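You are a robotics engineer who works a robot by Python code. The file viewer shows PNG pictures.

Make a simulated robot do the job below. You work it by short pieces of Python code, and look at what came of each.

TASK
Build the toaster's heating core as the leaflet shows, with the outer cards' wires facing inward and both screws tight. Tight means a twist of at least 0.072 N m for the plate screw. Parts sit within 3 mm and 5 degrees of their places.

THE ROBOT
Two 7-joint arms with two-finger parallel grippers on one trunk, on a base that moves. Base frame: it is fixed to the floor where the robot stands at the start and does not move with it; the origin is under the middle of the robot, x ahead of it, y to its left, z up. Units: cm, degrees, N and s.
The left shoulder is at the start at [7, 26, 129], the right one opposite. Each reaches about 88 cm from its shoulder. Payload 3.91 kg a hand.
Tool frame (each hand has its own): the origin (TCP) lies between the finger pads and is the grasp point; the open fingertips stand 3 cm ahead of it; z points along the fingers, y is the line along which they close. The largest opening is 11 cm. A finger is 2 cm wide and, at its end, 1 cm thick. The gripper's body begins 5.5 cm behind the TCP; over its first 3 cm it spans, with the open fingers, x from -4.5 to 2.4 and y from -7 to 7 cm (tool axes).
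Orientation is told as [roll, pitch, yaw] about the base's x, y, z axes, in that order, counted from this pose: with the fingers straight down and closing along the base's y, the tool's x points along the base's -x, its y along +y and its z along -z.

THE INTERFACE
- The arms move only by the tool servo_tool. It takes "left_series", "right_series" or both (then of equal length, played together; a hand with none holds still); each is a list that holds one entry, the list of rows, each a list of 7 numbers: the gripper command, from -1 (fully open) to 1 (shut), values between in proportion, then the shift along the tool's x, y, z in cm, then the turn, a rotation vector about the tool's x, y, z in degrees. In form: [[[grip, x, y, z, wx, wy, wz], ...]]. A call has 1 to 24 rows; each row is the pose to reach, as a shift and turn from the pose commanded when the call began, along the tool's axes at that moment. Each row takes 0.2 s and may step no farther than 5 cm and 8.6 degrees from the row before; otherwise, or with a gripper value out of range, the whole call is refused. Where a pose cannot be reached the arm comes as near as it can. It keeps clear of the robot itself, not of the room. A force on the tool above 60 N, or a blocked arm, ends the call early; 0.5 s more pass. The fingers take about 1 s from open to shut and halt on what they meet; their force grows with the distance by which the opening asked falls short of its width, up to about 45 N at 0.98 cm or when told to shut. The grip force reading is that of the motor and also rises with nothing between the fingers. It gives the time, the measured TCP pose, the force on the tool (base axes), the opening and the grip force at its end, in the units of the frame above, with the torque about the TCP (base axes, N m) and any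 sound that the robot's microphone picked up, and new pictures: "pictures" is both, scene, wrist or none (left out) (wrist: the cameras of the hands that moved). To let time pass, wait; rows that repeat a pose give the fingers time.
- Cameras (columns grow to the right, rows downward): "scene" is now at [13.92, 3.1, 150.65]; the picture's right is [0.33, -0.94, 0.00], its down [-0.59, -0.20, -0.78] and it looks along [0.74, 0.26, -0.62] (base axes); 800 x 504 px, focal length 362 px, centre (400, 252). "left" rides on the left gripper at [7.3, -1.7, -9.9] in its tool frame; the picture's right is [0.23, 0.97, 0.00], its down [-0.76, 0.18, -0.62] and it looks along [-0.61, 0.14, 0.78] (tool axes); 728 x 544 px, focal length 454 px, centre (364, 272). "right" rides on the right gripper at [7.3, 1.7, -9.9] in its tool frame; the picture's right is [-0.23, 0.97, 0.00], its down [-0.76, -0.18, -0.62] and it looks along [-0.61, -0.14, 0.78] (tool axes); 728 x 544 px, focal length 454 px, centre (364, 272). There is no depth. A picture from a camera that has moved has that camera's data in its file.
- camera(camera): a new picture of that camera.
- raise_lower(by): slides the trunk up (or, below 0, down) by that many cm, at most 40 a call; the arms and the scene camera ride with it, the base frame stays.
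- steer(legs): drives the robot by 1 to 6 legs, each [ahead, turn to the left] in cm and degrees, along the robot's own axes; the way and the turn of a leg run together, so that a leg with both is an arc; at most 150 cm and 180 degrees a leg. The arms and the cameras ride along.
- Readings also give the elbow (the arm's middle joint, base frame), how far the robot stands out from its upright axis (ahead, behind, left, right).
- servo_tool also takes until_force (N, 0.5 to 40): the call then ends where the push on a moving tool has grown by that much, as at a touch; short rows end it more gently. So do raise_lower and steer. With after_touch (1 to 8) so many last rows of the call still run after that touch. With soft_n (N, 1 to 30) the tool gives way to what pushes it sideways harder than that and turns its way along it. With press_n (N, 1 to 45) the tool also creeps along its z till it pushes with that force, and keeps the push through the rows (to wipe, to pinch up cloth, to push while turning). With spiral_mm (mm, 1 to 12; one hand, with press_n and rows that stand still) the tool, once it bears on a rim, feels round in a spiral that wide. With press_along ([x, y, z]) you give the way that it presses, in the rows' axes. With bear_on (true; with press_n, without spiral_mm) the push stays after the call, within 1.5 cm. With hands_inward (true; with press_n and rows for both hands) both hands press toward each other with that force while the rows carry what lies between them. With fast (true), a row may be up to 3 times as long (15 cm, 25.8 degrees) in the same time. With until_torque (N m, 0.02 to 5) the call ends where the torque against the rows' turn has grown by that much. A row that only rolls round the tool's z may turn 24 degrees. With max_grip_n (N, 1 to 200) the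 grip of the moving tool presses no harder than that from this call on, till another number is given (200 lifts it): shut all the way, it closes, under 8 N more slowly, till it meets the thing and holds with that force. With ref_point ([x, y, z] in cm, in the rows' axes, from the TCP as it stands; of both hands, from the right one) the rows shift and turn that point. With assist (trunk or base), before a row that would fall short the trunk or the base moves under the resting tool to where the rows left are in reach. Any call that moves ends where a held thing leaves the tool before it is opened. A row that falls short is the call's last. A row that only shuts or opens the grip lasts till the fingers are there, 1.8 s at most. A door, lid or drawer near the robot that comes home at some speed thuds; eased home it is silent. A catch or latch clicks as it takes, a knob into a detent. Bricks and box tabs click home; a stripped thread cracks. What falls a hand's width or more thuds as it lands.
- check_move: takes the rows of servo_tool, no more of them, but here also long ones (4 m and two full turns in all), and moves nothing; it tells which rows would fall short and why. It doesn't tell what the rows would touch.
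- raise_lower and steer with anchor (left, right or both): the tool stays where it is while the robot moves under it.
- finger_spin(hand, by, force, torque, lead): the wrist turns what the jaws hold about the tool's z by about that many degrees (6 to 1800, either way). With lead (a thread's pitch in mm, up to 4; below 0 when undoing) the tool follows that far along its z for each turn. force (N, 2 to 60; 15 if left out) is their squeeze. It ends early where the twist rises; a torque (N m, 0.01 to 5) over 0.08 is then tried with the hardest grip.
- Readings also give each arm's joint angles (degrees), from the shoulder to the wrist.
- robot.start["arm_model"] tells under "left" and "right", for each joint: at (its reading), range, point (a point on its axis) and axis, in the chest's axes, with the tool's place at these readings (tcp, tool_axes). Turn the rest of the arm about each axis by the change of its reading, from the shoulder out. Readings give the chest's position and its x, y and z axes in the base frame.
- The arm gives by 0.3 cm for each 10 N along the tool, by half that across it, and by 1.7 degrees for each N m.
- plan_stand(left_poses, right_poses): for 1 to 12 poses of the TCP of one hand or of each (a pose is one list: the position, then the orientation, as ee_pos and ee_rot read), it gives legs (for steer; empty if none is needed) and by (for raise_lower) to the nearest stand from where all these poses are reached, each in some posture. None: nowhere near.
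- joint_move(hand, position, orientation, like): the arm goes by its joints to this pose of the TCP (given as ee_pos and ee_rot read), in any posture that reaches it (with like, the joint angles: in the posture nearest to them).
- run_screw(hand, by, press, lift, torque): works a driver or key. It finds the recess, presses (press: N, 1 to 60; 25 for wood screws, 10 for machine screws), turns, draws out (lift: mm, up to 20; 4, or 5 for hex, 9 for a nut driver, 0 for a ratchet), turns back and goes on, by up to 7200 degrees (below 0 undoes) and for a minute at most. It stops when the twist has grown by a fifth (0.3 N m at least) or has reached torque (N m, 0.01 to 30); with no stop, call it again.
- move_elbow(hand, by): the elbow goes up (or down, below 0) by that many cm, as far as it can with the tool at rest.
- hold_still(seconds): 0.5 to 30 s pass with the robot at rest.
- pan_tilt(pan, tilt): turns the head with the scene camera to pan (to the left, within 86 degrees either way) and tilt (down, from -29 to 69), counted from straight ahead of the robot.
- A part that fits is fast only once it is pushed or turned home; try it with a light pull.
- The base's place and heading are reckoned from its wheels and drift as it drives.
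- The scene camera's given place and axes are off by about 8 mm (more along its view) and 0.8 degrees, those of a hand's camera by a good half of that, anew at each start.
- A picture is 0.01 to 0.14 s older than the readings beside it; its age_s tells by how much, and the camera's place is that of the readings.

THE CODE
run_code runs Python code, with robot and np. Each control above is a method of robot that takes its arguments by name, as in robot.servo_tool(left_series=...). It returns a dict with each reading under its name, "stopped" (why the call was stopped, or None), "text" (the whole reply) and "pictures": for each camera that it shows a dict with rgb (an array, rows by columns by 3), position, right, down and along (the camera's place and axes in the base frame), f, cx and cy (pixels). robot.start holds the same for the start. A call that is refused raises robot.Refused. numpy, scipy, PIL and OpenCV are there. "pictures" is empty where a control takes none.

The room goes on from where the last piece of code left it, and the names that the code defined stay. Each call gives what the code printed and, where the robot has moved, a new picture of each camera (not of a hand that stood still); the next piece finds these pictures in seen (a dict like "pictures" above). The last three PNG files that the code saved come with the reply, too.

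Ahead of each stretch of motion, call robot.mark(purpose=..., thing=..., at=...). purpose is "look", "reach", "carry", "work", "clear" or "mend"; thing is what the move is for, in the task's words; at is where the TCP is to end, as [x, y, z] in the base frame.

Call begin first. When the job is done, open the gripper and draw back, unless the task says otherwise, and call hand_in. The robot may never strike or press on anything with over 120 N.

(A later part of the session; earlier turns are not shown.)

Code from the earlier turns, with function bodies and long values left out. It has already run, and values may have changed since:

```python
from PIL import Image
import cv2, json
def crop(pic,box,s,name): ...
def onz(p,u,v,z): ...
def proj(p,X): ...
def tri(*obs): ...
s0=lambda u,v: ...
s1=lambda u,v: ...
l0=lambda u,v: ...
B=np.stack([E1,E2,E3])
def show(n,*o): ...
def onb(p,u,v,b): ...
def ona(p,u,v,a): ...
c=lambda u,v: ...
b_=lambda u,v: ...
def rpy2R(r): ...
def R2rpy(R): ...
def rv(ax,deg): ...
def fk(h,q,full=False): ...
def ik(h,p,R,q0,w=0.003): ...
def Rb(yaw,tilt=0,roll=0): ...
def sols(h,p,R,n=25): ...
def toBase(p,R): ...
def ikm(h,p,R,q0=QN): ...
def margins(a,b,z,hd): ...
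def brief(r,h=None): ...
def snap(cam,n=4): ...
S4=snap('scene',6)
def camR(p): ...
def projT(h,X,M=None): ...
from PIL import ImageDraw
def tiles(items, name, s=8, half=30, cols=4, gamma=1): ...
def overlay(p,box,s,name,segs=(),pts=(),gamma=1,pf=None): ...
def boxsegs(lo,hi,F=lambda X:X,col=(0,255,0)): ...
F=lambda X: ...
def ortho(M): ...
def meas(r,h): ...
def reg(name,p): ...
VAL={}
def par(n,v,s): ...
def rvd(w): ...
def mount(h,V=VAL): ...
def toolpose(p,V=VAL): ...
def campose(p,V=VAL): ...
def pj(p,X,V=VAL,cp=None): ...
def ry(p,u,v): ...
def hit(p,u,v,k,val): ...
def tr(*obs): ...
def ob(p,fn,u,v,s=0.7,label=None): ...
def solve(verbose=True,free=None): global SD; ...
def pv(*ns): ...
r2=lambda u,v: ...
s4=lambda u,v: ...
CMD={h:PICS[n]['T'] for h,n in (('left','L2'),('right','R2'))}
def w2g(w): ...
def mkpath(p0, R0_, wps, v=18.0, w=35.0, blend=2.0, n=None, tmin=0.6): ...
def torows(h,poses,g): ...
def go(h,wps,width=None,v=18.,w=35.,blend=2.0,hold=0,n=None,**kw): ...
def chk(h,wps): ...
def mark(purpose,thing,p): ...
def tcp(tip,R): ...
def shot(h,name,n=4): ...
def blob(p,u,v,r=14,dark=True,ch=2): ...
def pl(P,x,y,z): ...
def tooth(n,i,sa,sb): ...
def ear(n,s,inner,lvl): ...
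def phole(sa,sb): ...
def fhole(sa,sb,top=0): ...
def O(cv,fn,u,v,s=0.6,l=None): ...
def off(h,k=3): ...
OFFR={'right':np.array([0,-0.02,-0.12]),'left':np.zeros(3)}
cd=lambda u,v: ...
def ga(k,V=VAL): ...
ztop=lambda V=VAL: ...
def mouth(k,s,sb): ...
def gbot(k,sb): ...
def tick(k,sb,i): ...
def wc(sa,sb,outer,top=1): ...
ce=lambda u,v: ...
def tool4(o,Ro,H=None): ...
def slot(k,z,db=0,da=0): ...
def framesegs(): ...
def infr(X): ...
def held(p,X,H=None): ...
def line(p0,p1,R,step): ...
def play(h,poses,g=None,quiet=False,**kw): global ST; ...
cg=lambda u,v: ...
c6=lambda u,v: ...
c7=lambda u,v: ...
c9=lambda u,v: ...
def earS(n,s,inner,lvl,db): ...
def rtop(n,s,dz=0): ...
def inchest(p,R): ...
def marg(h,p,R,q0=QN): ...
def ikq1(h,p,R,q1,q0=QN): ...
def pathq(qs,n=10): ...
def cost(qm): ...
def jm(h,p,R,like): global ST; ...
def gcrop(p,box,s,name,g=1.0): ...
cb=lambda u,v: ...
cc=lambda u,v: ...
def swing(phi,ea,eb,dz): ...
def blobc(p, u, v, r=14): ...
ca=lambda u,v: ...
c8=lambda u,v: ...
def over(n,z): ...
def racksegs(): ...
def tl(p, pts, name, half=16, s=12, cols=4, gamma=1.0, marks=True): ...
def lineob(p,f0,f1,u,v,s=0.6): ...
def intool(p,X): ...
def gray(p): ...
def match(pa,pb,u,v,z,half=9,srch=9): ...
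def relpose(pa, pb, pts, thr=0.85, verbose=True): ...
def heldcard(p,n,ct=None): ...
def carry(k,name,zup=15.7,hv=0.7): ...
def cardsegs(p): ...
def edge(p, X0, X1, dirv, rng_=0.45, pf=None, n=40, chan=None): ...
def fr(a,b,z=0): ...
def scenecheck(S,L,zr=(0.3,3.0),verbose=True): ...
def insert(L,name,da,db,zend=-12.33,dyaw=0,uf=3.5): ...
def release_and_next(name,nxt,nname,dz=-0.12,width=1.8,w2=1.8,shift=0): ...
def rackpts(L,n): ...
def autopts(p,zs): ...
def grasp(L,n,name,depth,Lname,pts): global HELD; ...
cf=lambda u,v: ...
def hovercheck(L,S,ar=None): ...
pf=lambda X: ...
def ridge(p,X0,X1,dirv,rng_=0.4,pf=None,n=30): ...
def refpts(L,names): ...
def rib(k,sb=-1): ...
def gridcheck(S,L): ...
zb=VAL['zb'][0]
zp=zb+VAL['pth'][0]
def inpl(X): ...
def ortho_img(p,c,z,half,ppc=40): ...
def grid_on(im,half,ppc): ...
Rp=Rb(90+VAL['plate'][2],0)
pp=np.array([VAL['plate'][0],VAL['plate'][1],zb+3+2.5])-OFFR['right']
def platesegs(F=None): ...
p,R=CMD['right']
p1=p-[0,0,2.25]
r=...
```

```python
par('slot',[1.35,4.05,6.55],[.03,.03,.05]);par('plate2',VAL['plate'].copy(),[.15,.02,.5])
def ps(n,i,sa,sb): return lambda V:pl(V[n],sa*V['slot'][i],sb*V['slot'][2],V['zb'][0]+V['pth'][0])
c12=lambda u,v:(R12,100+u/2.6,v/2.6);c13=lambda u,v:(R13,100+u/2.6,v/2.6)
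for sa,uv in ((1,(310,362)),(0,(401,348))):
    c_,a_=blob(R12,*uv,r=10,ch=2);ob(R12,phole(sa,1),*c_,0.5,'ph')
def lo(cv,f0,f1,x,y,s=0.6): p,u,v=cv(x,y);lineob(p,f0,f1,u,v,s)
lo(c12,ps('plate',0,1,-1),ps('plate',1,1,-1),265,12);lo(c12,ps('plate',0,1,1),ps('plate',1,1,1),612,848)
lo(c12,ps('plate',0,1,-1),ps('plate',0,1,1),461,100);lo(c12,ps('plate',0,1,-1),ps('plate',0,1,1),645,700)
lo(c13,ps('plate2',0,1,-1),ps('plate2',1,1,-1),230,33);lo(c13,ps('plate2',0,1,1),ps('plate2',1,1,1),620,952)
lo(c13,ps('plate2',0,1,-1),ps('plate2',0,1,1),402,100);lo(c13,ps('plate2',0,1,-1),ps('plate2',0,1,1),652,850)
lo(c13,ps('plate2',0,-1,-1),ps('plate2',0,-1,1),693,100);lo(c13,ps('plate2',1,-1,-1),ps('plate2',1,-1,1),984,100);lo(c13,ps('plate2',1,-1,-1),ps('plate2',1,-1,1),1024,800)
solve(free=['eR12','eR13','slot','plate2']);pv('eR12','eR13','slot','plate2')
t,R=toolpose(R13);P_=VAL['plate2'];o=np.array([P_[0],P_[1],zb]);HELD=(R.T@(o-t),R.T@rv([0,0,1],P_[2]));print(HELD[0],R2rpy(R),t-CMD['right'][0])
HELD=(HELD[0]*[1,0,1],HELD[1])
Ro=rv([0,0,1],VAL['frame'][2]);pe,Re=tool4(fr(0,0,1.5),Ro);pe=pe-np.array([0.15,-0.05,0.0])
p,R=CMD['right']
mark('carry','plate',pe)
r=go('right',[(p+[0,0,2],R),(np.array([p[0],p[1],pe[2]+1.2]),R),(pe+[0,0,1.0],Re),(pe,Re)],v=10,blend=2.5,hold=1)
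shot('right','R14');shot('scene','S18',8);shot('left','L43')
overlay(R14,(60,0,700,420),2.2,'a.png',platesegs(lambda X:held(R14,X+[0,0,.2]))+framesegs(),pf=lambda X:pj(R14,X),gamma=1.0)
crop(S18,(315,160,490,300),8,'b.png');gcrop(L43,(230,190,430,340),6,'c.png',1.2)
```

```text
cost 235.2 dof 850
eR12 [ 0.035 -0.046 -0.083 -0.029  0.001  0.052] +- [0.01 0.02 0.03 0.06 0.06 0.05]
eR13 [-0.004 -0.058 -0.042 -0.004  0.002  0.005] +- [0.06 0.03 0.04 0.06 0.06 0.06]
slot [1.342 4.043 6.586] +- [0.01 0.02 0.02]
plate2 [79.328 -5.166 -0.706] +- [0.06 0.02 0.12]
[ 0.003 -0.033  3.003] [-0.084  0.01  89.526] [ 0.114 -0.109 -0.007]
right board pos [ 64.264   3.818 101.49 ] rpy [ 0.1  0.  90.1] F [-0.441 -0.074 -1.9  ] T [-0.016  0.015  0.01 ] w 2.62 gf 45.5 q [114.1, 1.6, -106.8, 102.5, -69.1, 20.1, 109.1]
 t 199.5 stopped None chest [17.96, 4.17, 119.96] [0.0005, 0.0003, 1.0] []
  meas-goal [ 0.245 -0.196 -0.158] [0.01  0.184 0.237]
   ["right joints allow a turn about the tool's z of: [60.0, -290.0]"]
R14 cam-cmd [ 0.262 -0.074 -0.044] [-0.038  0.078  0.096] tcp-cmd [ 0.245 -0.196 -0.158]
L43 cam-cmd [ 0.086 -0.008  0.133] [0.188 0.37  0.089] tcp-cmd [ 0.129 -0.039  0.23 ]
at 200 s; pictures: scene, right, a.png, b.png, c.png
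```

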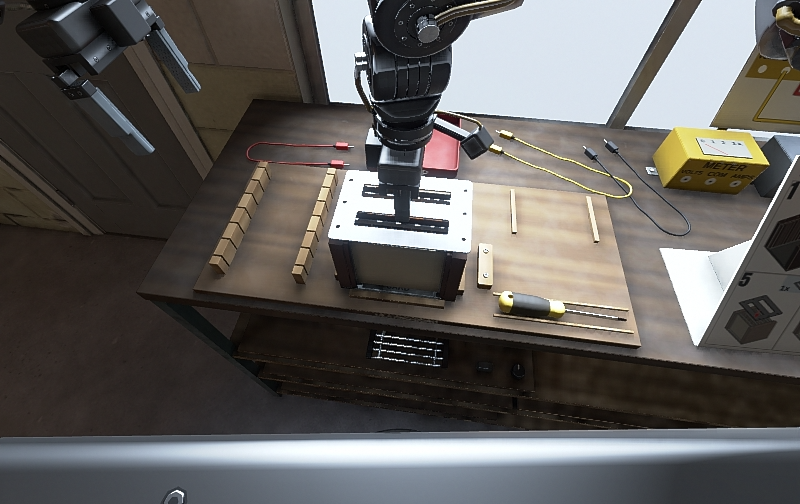

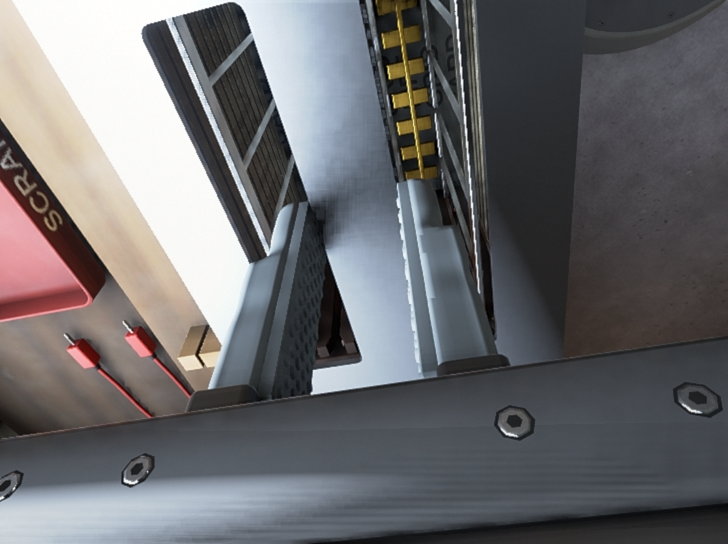

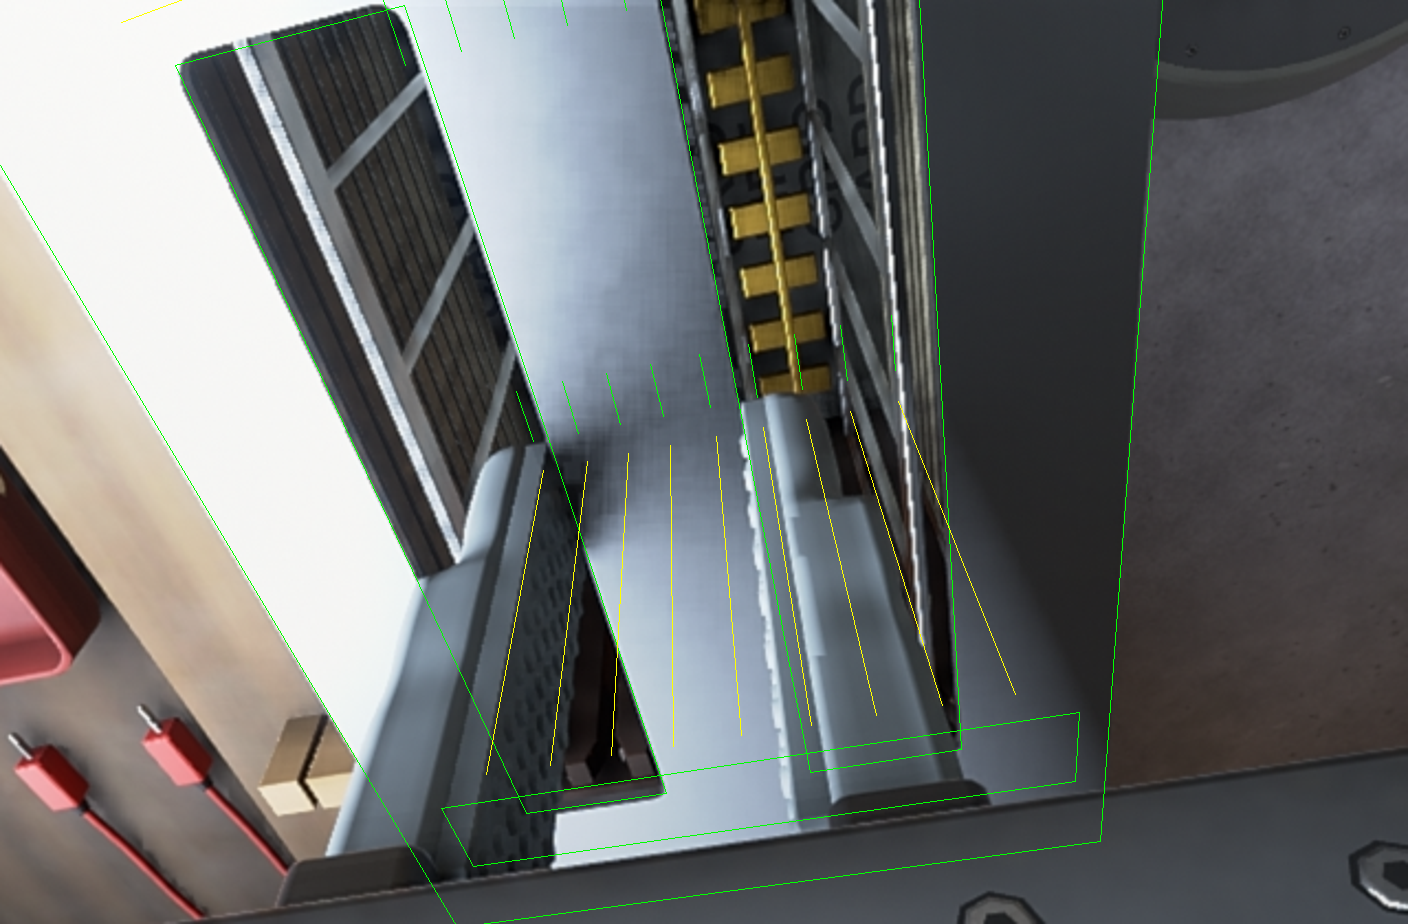

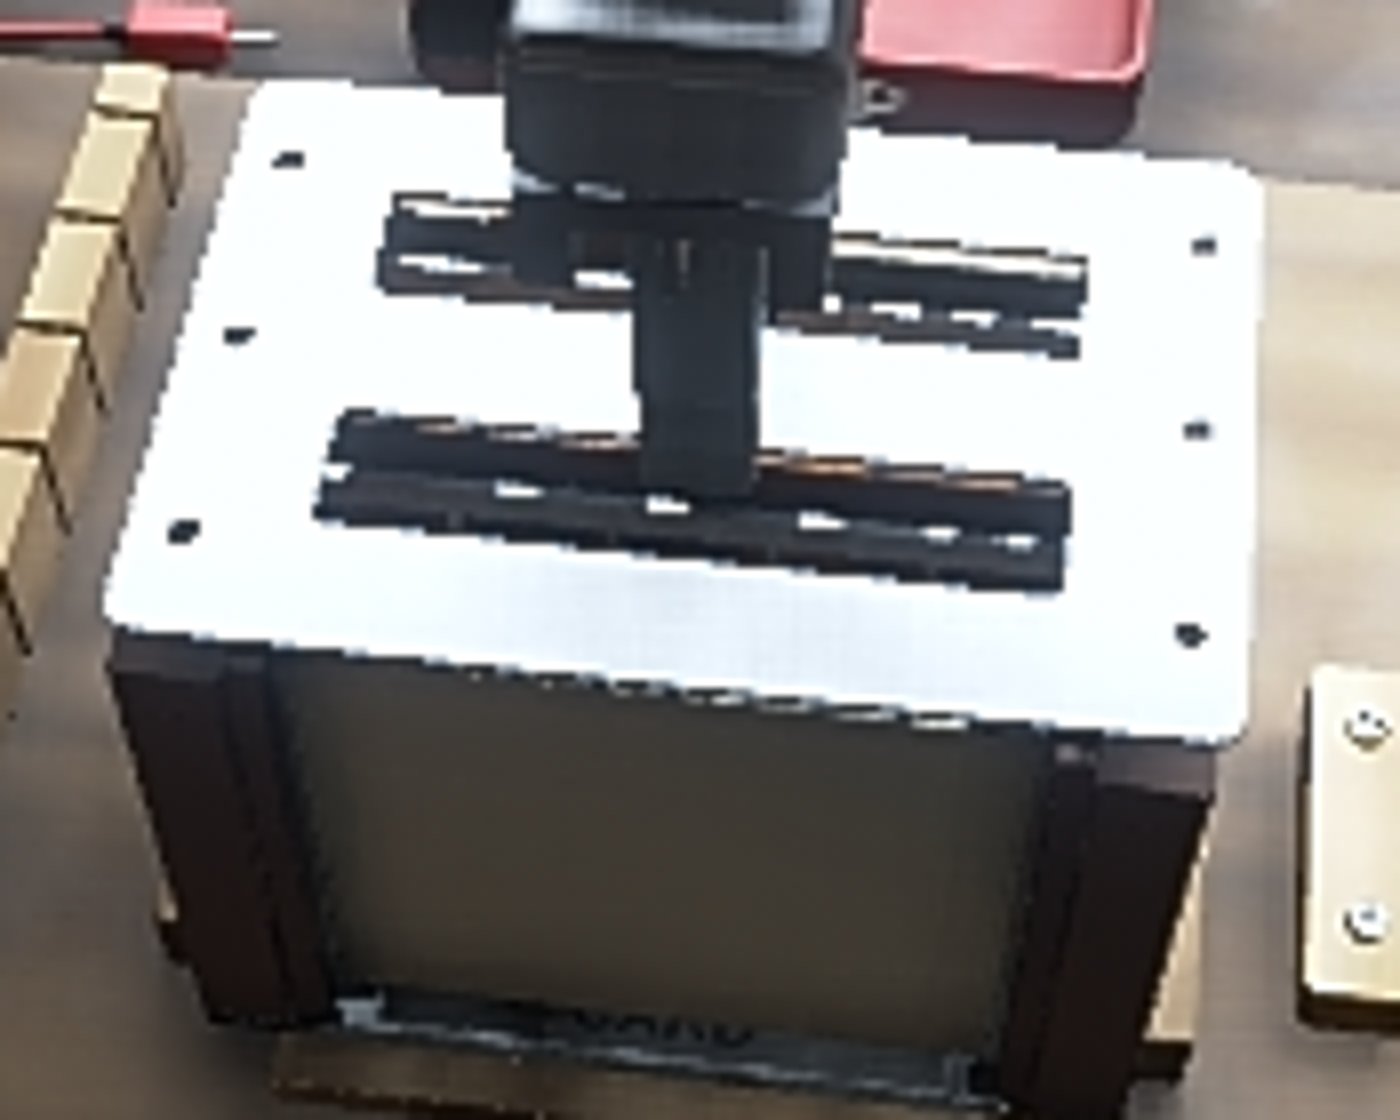

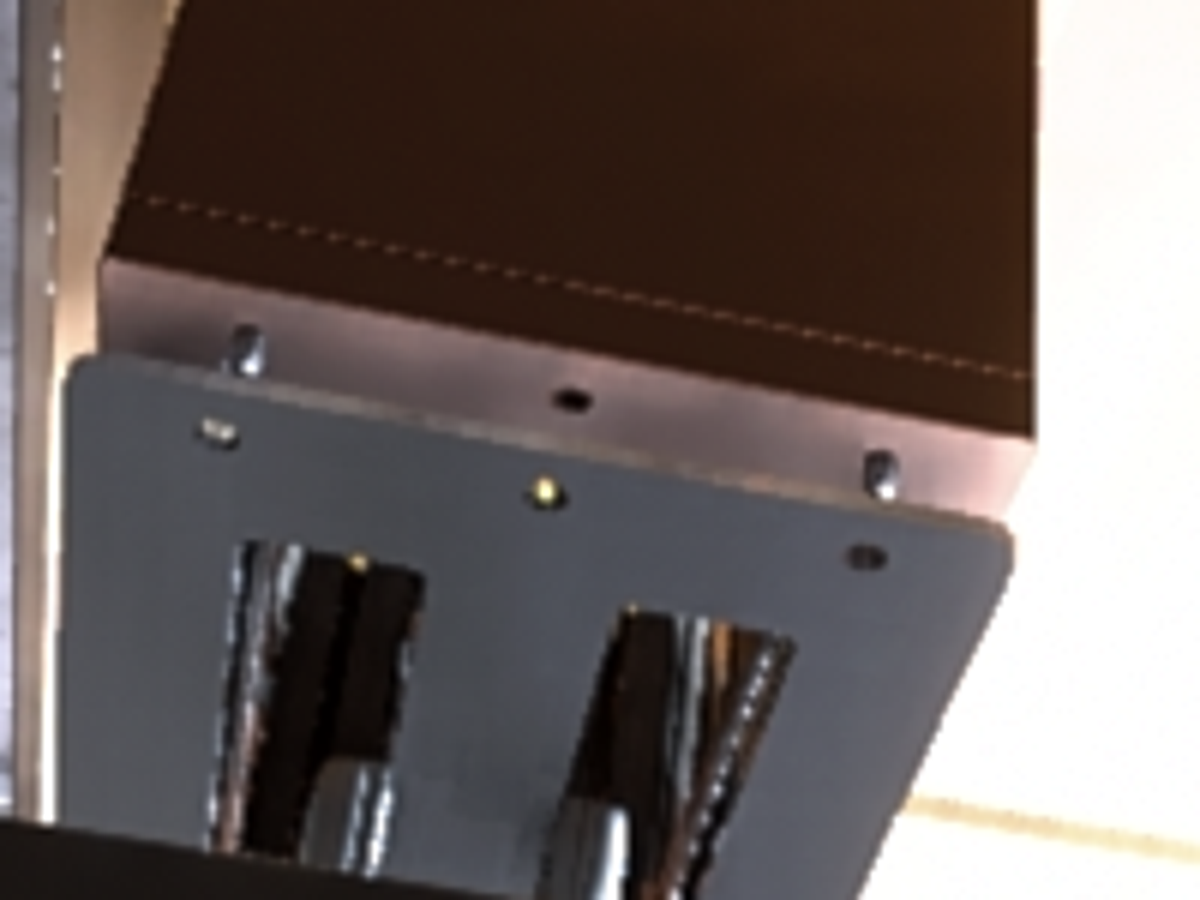

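```python
par('plate3',[64.2,3.9,0,98.7,0,0],[.5,.5,1,.3,.2,.2])
def p3(sa,sb): return lambda V:pl(V['plate3'],sa*V['holes'][0],sb*V['holes'][1],V['plate3'][3]+np.radians(V['plate3'][4])*sa*4.5+np.radians(V['plate3'][5])*sb*8.7)
cs=lambda u,v:(S18,315+u/8,160+v/8);cl=lambda u,v:(L43,230+u/6,190+v/6);cr=lambda u,v:(R14,60+u/2.2,v/2.2)
for sa,sb,u,v in [(1,1,288,159),(0,1,238,334),(-1,1,183,531),(1,-1,1204,245),(0,-1,1197,430),(-1,-1,1190,635)]: O(cs,p3(sa,sb),u,v,0.4)
O(cs,wc(-1,1,1),106,668,0.7);O(cs,wc(-1,-1,1),1213,795,0.7);O(cs,wc(-1,1,0),215,680,0.8);O(cs,wc(-1,-1,0),1098,781,0.8)
for sa,u,v in [(-1,217,435),(0,545,497),(1,866,558)]: O(cl,p3(sa,1),u,v,0.4)
O(cl,fhole(0,1),573,400,0.4);O(cl,wc(-1,1,1),101,256,0.7);O(cl,wc(1,1,1),1037,441,0.7);O(cl,fhole(-1,1,1),247,372,1);O(cl,fhole(1,1,1),882,495,1)
O(cr,mouth(2,1,1),593,766,1);O(cr,mouth(2,-1,1),632,760,1)
par('eS18',np.zeros(6),[.12,.12,.12,.06,.06,.06]);par('eL43',np.zeros(6),[.1,.1,.1,.06,.06,.06])
solve(free=['plate3','eS18','eL43','eR14']);pv('plate3','eS18','eL43','eR14','frame');print(ztop())
print([infr(p3(sa,sb)(VAL)) for sa,sb in ((0,1),(0,-1))],[infr(held(R14,[0,sb*8.704,0.22])) for sb in (1,-1)])
```

```text
cost 241.4 dof 890
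plate3 [64.105  3.785  0.068 98.826  0.058 -0.005] +- [0.04 0.05 0.2  0.05 0.17 0.18]
eS18 [-0.034 -0.009 -0.044 -0.003  0.012 -0.002] +- [0.07 0.06 0.08 0.06 0.05 0.06]
eL43 [-0.077  0.024 -0.03   0.007  0.01  -0.008] +- [0.03 0.07 0.06 0.06 0.06 0.06]
eR14 [-0.001 -0.079 -0.081 -0.016  0.004 -0.004] +- [0.03 0.05 0.05 0.06 0.06 0.06]
frame [64.173  3.96  -0.368] +- [0.]
97.14459774404206
[array([-0.134,  8.528,  1.681]), array([-0.001, -8.88 ,  1.682])] [array([0.072, 8.539, 1.533]), array([ 0.122, -8.869,  1.543])]
at 200 s; pictures: none, as the robot has not moved
```

```python
R14b=shot('right','R14b',12);R14b['T']=R14['T'];VAL['eR14b']=VAL['eR14']
F=lambda X:held(R14,np.array(X)+[0,0,.22])
segs=boxsegs([1.342,-6.586,0],[4.043,6.586,0],F)+[(mouth(k,s,1)(VAL),mouth(k,s,1)(VAL)+[0,0.62,0],(255,0,0)) for k in (1,2,3) for s in (1,-1)]+[(wc(1,1,0)(VAL),wc(-1,1,0)(VAL),(255,255,0))]
overlay(R14b,(300,300,380,380),14,'a.png',segs,pf=lambda X:pj(R14,X),gamma=0.6)
segs=[(fhole(sa,1)(VAL),fhole(sa,1)(VAL)+[0,0,1.68],(255,0,0)) for sa in (-1,0,1)]+boxsegs([-6.6,-9.7,1.68],[6.6,9.7,1.68],lambda X:fr(*X))
overlay(L43,(235,225,405,300),9,'b.png',segs,pf=lambda X:pj(L43,X),gamma=0.8)
```

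```text
R14b cam-cmd [ 0.262 -0.074 -0.044] [-0.038  0.078  0.096] tcp-cmd [ 0.245 -0.196 -0.158]
at 200 s; pictures: a.png, b.png
```

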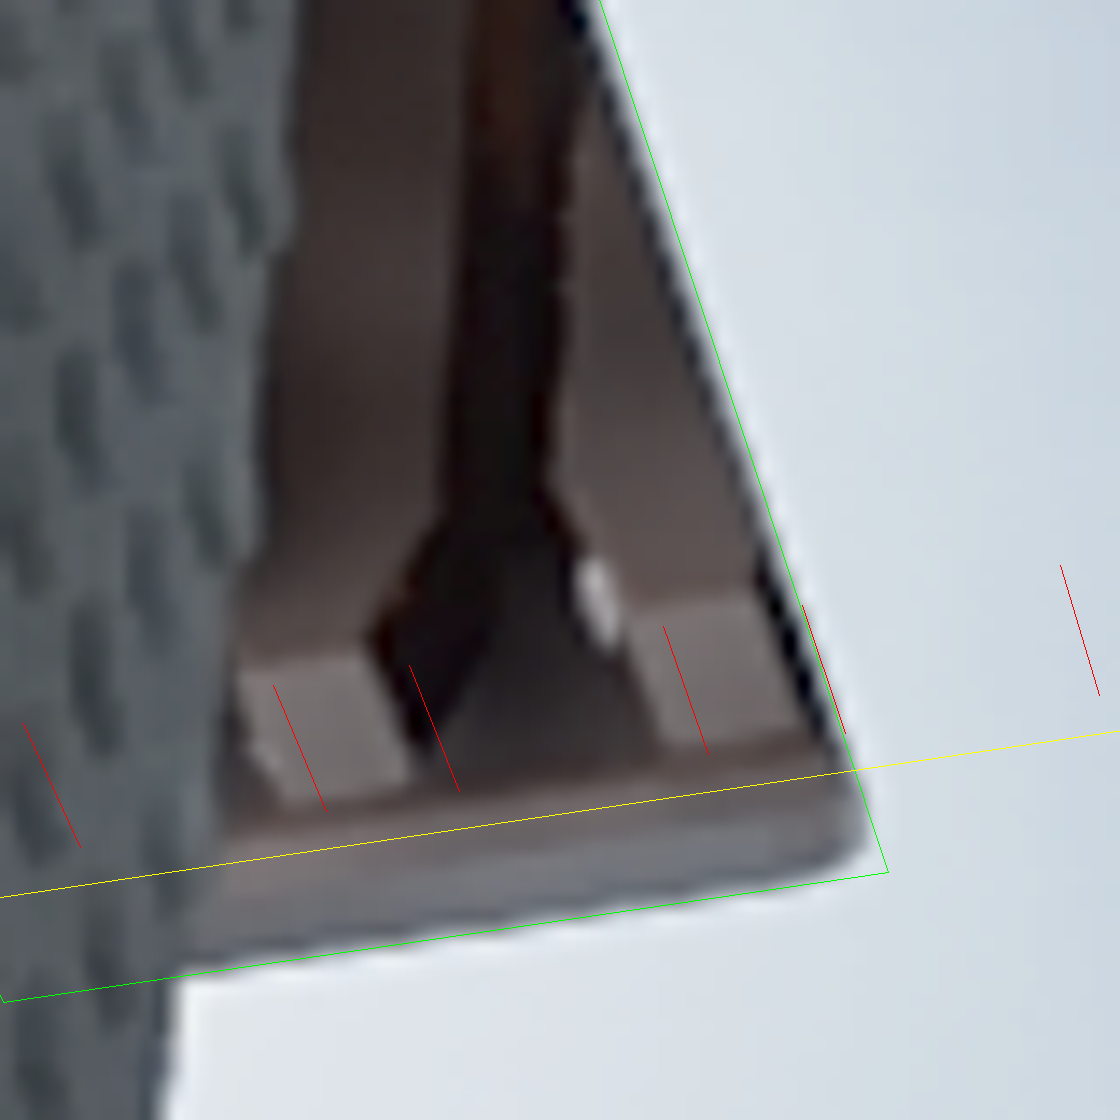

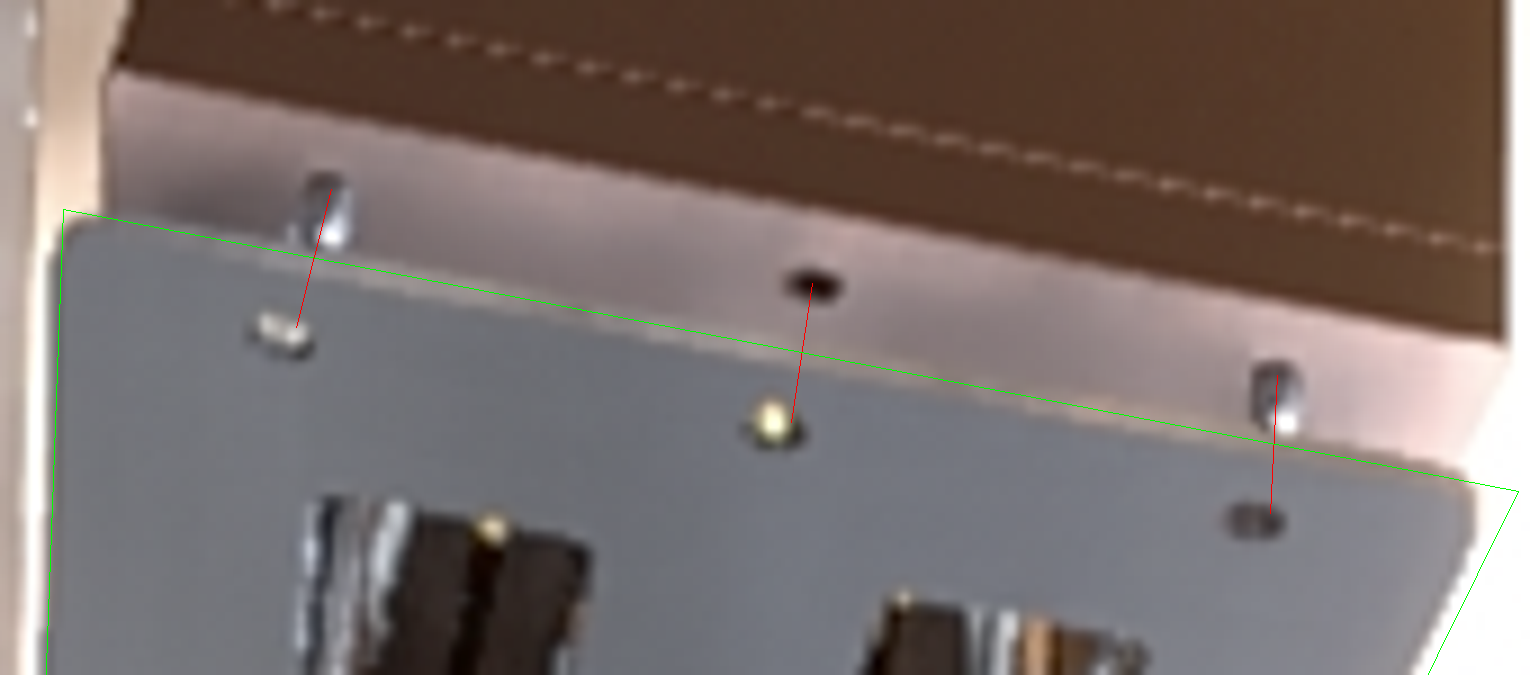

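```python
p,R=CMD['right'];p=p+[0.07,0.17,0];R=rv([0,0,1],-0.3)@R
mark('carry','plate',p-[0,0,1.46])
poses=[(p-[0,0,0.15],R),(p-[0,0,0.4],R)]+line(p-[0,0,0.4],p-[0,0,1.55],R,0.13)
r=play('right',poses,until_force=6)
shot('right','R15');shot('scene','S19',8);shot('left','L44')
crop(S19,(315,160,490,300),7,'b.png');gcrop(L44,(235,225,405,300),9,'c.png',0.8)
```

```text
right board pos [ 64.27    3.973 100.36 ] rpy [ 0.  0. 90.] F [ 0.154  0.162 -1.1  ] T [ 0.023 -0.028 -0.05 ] w 2.62 gf 44.9 q [112.6, 1.1, -107.4, 102.0, -68.8, 18.6, 109.0]
 t 202.6 stopped stopped in row 11 (right hand): the force on the tool changed by as much as was asked; the commanded pose now lies on the row's line, as far along as the tool got chest [17.92, 4.16, 119.96] [0.0001, 0.0002, 1.0] []
  meas-goal [ 0.181 -0.21   0.262] [0.01  0.083 0.437]
   ["right joints allow a turn about the tool's z of: [60.0, -290.0]"]
R15 cam-cmd [ 0.104 -0.171 -0.192] [-0.106 -0.022  0.359] tcp-cmd [ 0.181 -0.21  -0.03 ]
L44 cam-cmd [ 0.039 -0.004  0.165] [0.179 0.351 0.098] tcp-cmd [ 0.078 -0.034  0.26 ]
at 203 s; pictures: scene, right, b.png, c.png
```

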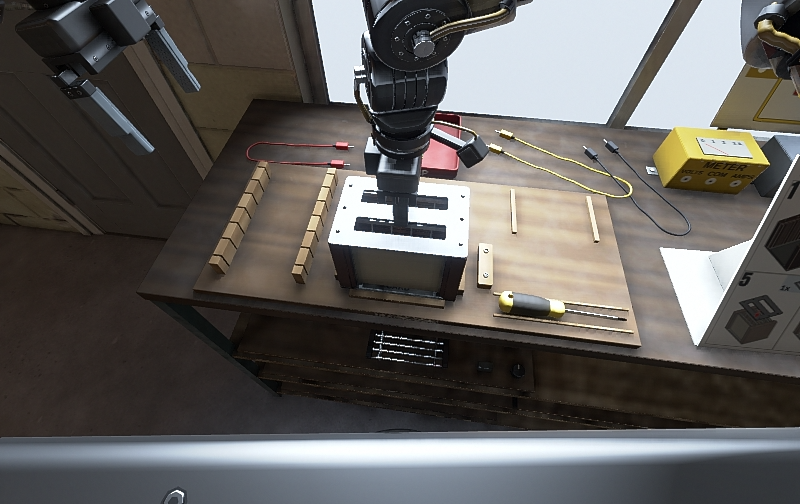

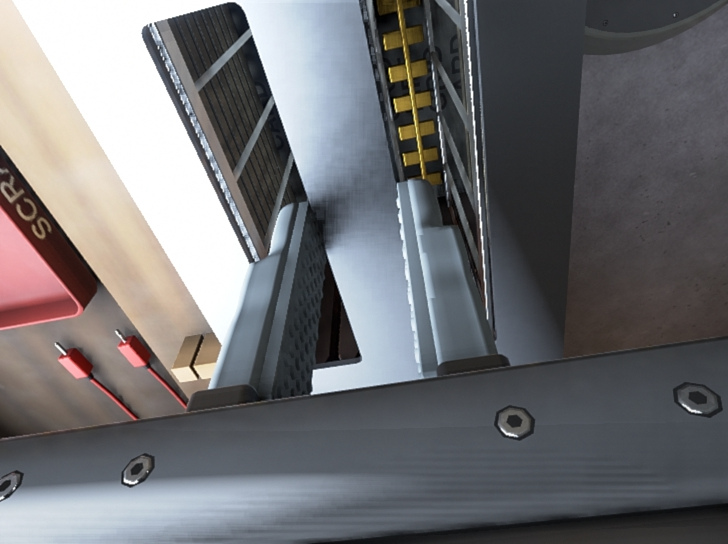

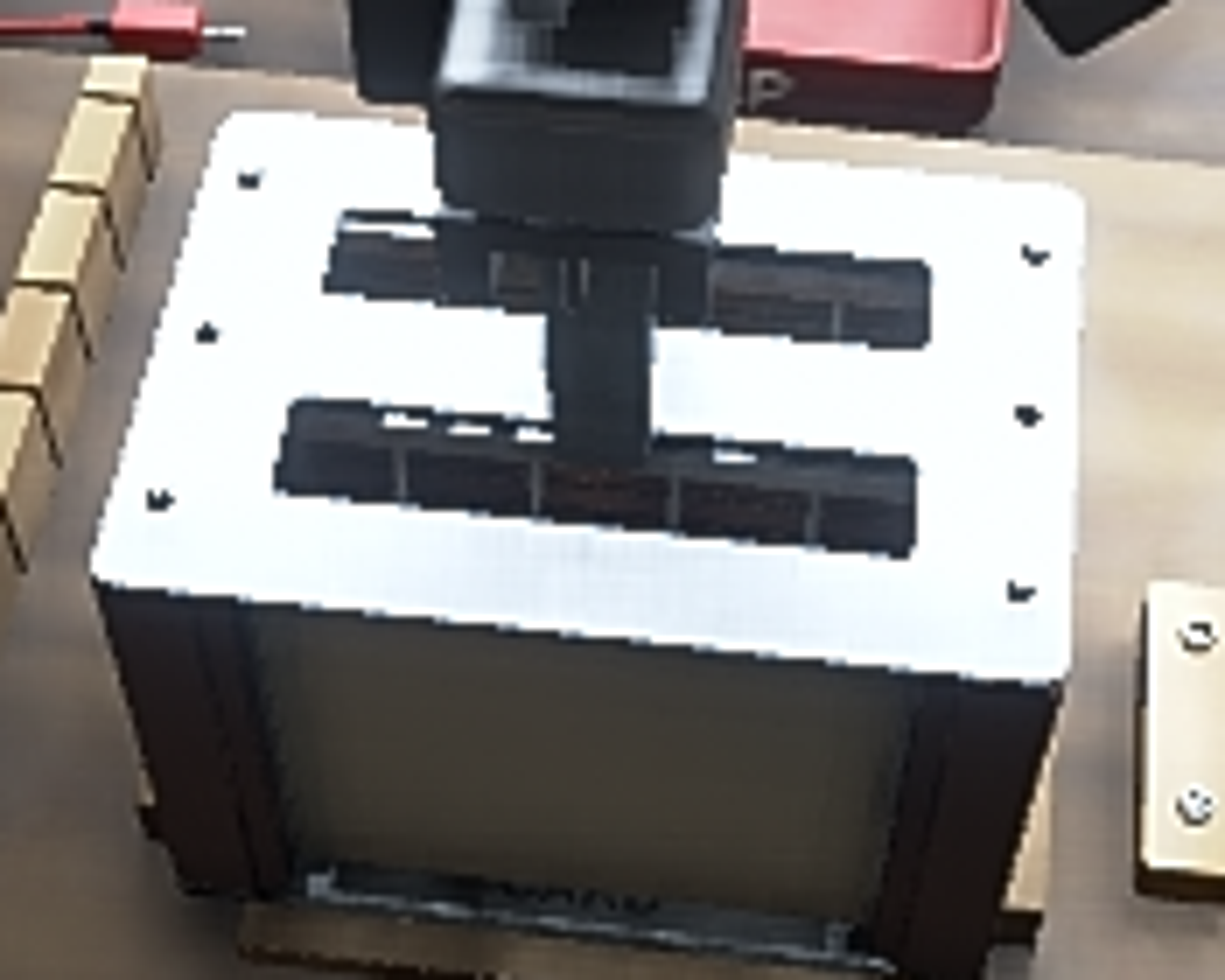

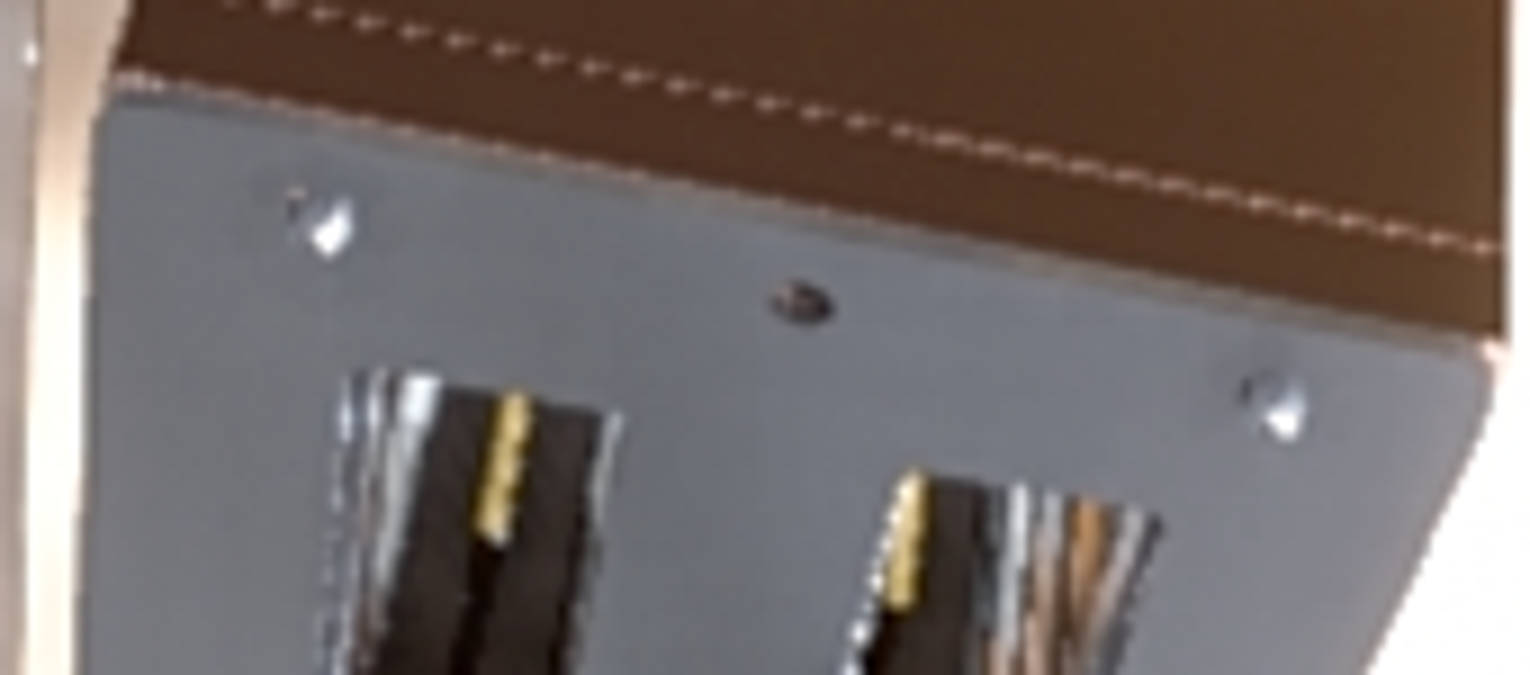

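```python
VAL['eR11']=VAL['eR9'];c11=lambda u,v:(R11,340+u/8,100+v/8)
print('back',tr(c11(428,548),r2(1167,30),s4(1011,319)),'front',tr(c11(922,448),s4(1010,398)))
print('block corner',tr(c11(283,672),r2(1200,113)),tr(c11(240,462),r2(1083,120)))
print(hit(*c11(245,400),2,zb),hit(*c11(1040,228),2,zb))
for z in (85.4,85.7,86): print(z,hit(*c11(428,548),2,z),hit(*c11(922,448),2,z),hit(*c11(240,462),2,z),hit(*c11(1078,280),2,z))
print('wall outer',fr(0,-9.7))
# gripper outline from the scene picture with the hand side-on
F=lambda X:toolpose(R11)[0]+toolpose(R11)[1]@X
segs=boxsegs([-2.4,-6,-8.5],[2.4,6,-5.5],F,(255,255,0))+boxsegs([-4.5,-1.6,-11],[-2.4,1.6,-7],F,(255,0,255))+boxsegs([-1,2.5,-5],[1,3.5,3],F)
overlay(S17,(560,0,790,190),6,'a.png',segs,pf=lambda X:pj(S4,X),gamma=0.6)
```

```text
back (array([ 67.567, -10.586,  85.638]), [[-0.4, -0.3], [0.9, -0.0], [0.1, 0.2]]) front (array([ 62.562, -10.511,  85.565]), [[0.1, -0.2], [-0.1, -0.1]])
block corner (array([69.262, -9.417, 85.438]), [[0.0, 0.0], [-0.0, 0.0]]) (array([ 69.235, -11.753,  85.244]), [[-0.3, -0.7], [0.8, -0.1]])
[ 69.158 -11.682  83.72 ] [ 60.978 -11.709  83.72 ]
85.4 [ 67.549 -10.437  85.4  ] [ 62.555 -10.417  85.4  ] [ 69.215 -11.757  85.4  ] [ 60.915 -11.811  85.4  ]
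85.7 [ 67.539 -10.579  85.7  ] [ 62.589 -10.559  85.7  ] [ 69.191 -11.887  85.7  ] [ 60.964 -11.94   85.7  ]
86 [ 67.53 -10.72  86.  ] [ 62.623 -10.701  86.   ] [ 69.167 -12.018  86.   ] [ 61.012 -12.07   86.   ]
wall outer [64.111 -5.739 97.145]
at 203 s; pictures: a.png
```

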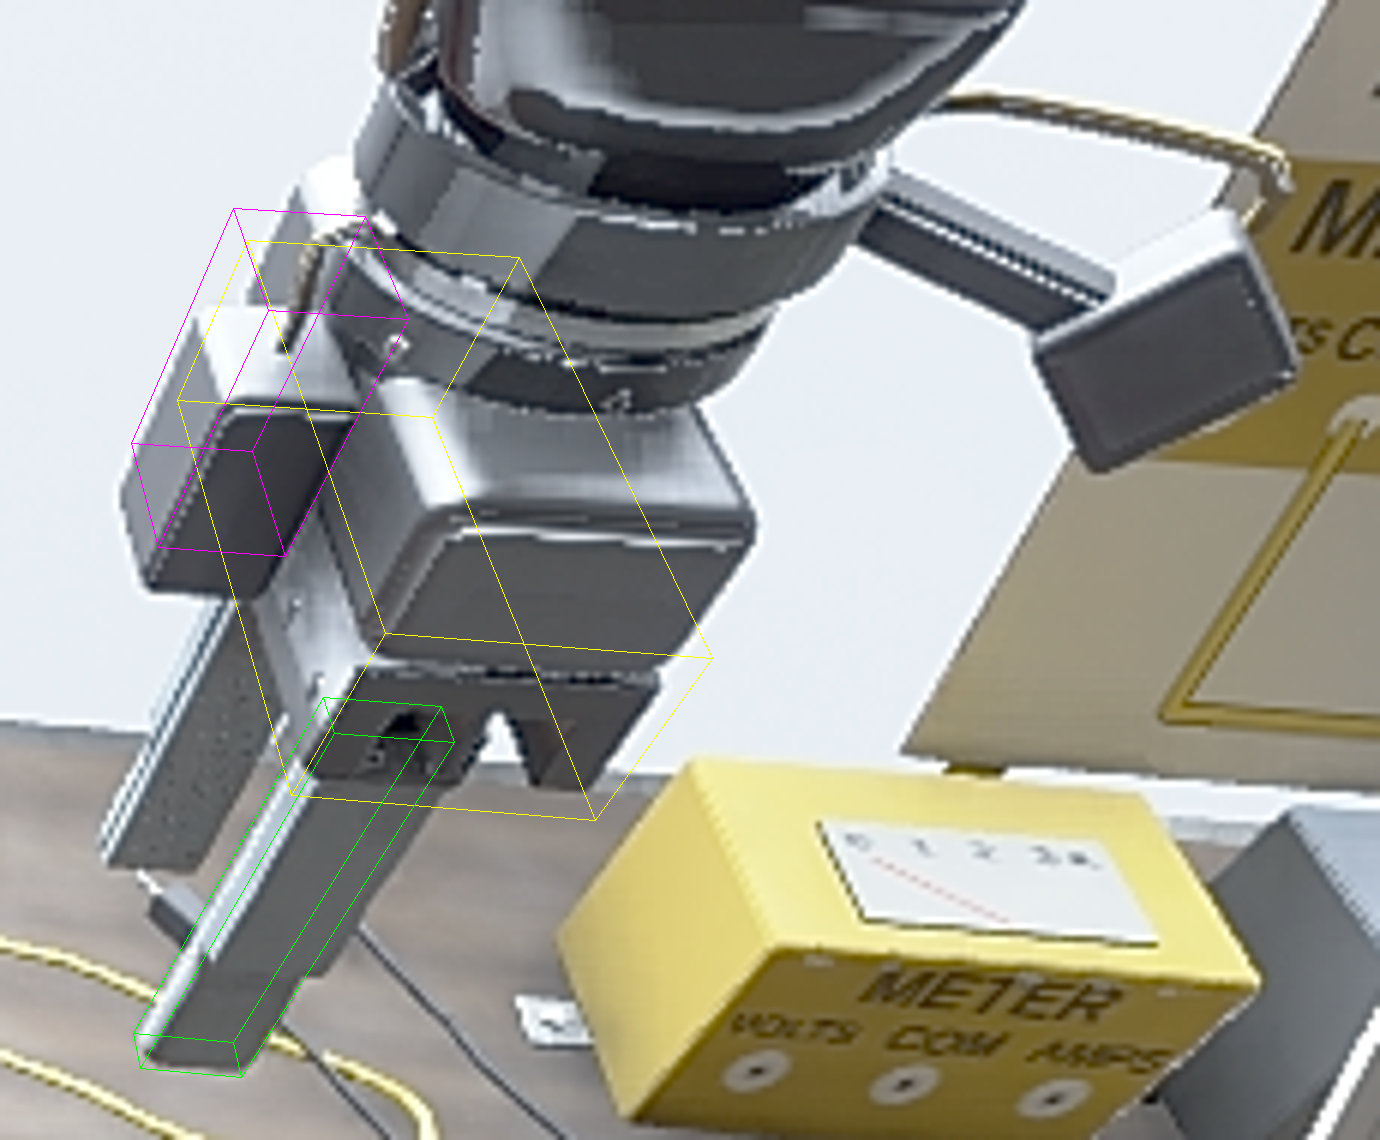

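```python
p,R=CMD['right'];p=p-[0,0,0.1]
mark('clear','plate',p+[0,0,4])
play('right',[(p,R)]*3,g=w2g(3.5),quiet=True)
SCR={'b':np.array([67.55,-10.56]),'f':np.array([62.56,-10.53])}
Rs=Rb(89.6,0);OFFR['right']=np.array([0.17,-0.15,-0.03])
pp=np.array([*SCR['b'],88.3+3])-OFFR['right']
mark('reach','screw',pp)
path=mkpath(p,R,[(p+[0,0,4],R),(np.array([pp[0],pp[1]-0.3,104]),Rs),(pp,Rs)],v=14,blend=2.2);path+=[path[-1]]
r=play('right',path,g=[w2g(3.5)]*4+[w2g(2.0)]*(len(path)-4))
shot('right','R16',8);shot('scene','S20',8);shot('left','L45')
crop(R16,(290,70,540,250),6,'a.png');crop(S20,(315,160,520,300),6,'b.png');gcrop(L45,(235,225,405,300),9,'c.png',0.8)
```

```text
right board pos [ 67.631 -10.617  91.16 ] rpy [-0.3  0.1 89.9] F [-0.484 -0.898 -0.6  ] T [ 0.    0.   -0.02] w 1.99 gf 0.0 q [105.1, 20.3, -118.5, 112.0, -63.6, 4.7, 97.4]
 t 206.9 stopped None chest [17.91, 4.14, 119.93] [0.0001, 0.0001, 1.0] []
  meas-goal [ 0.251 -0.207 -0.17 ] [-0.101 -0.3    0.3  ]
   ["right joints allow a turn about the tool's z of: [70.0, -270.0]"]
R16 cam-cmd [ 0.215 -0.285 -0.21 ] [-0.196 -0.153  0.236] tcp-cmd [ 0.251 -0.207 -0.17 ]
L45 cam-cmd [ 0.032 -0.031  0.173] [0.194 0.332 0.091] tcp-cmd [ 0.082 -0.056  0.27 ]
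at 207 s; pictures: scene, right, a.png, b.png, c.png
```

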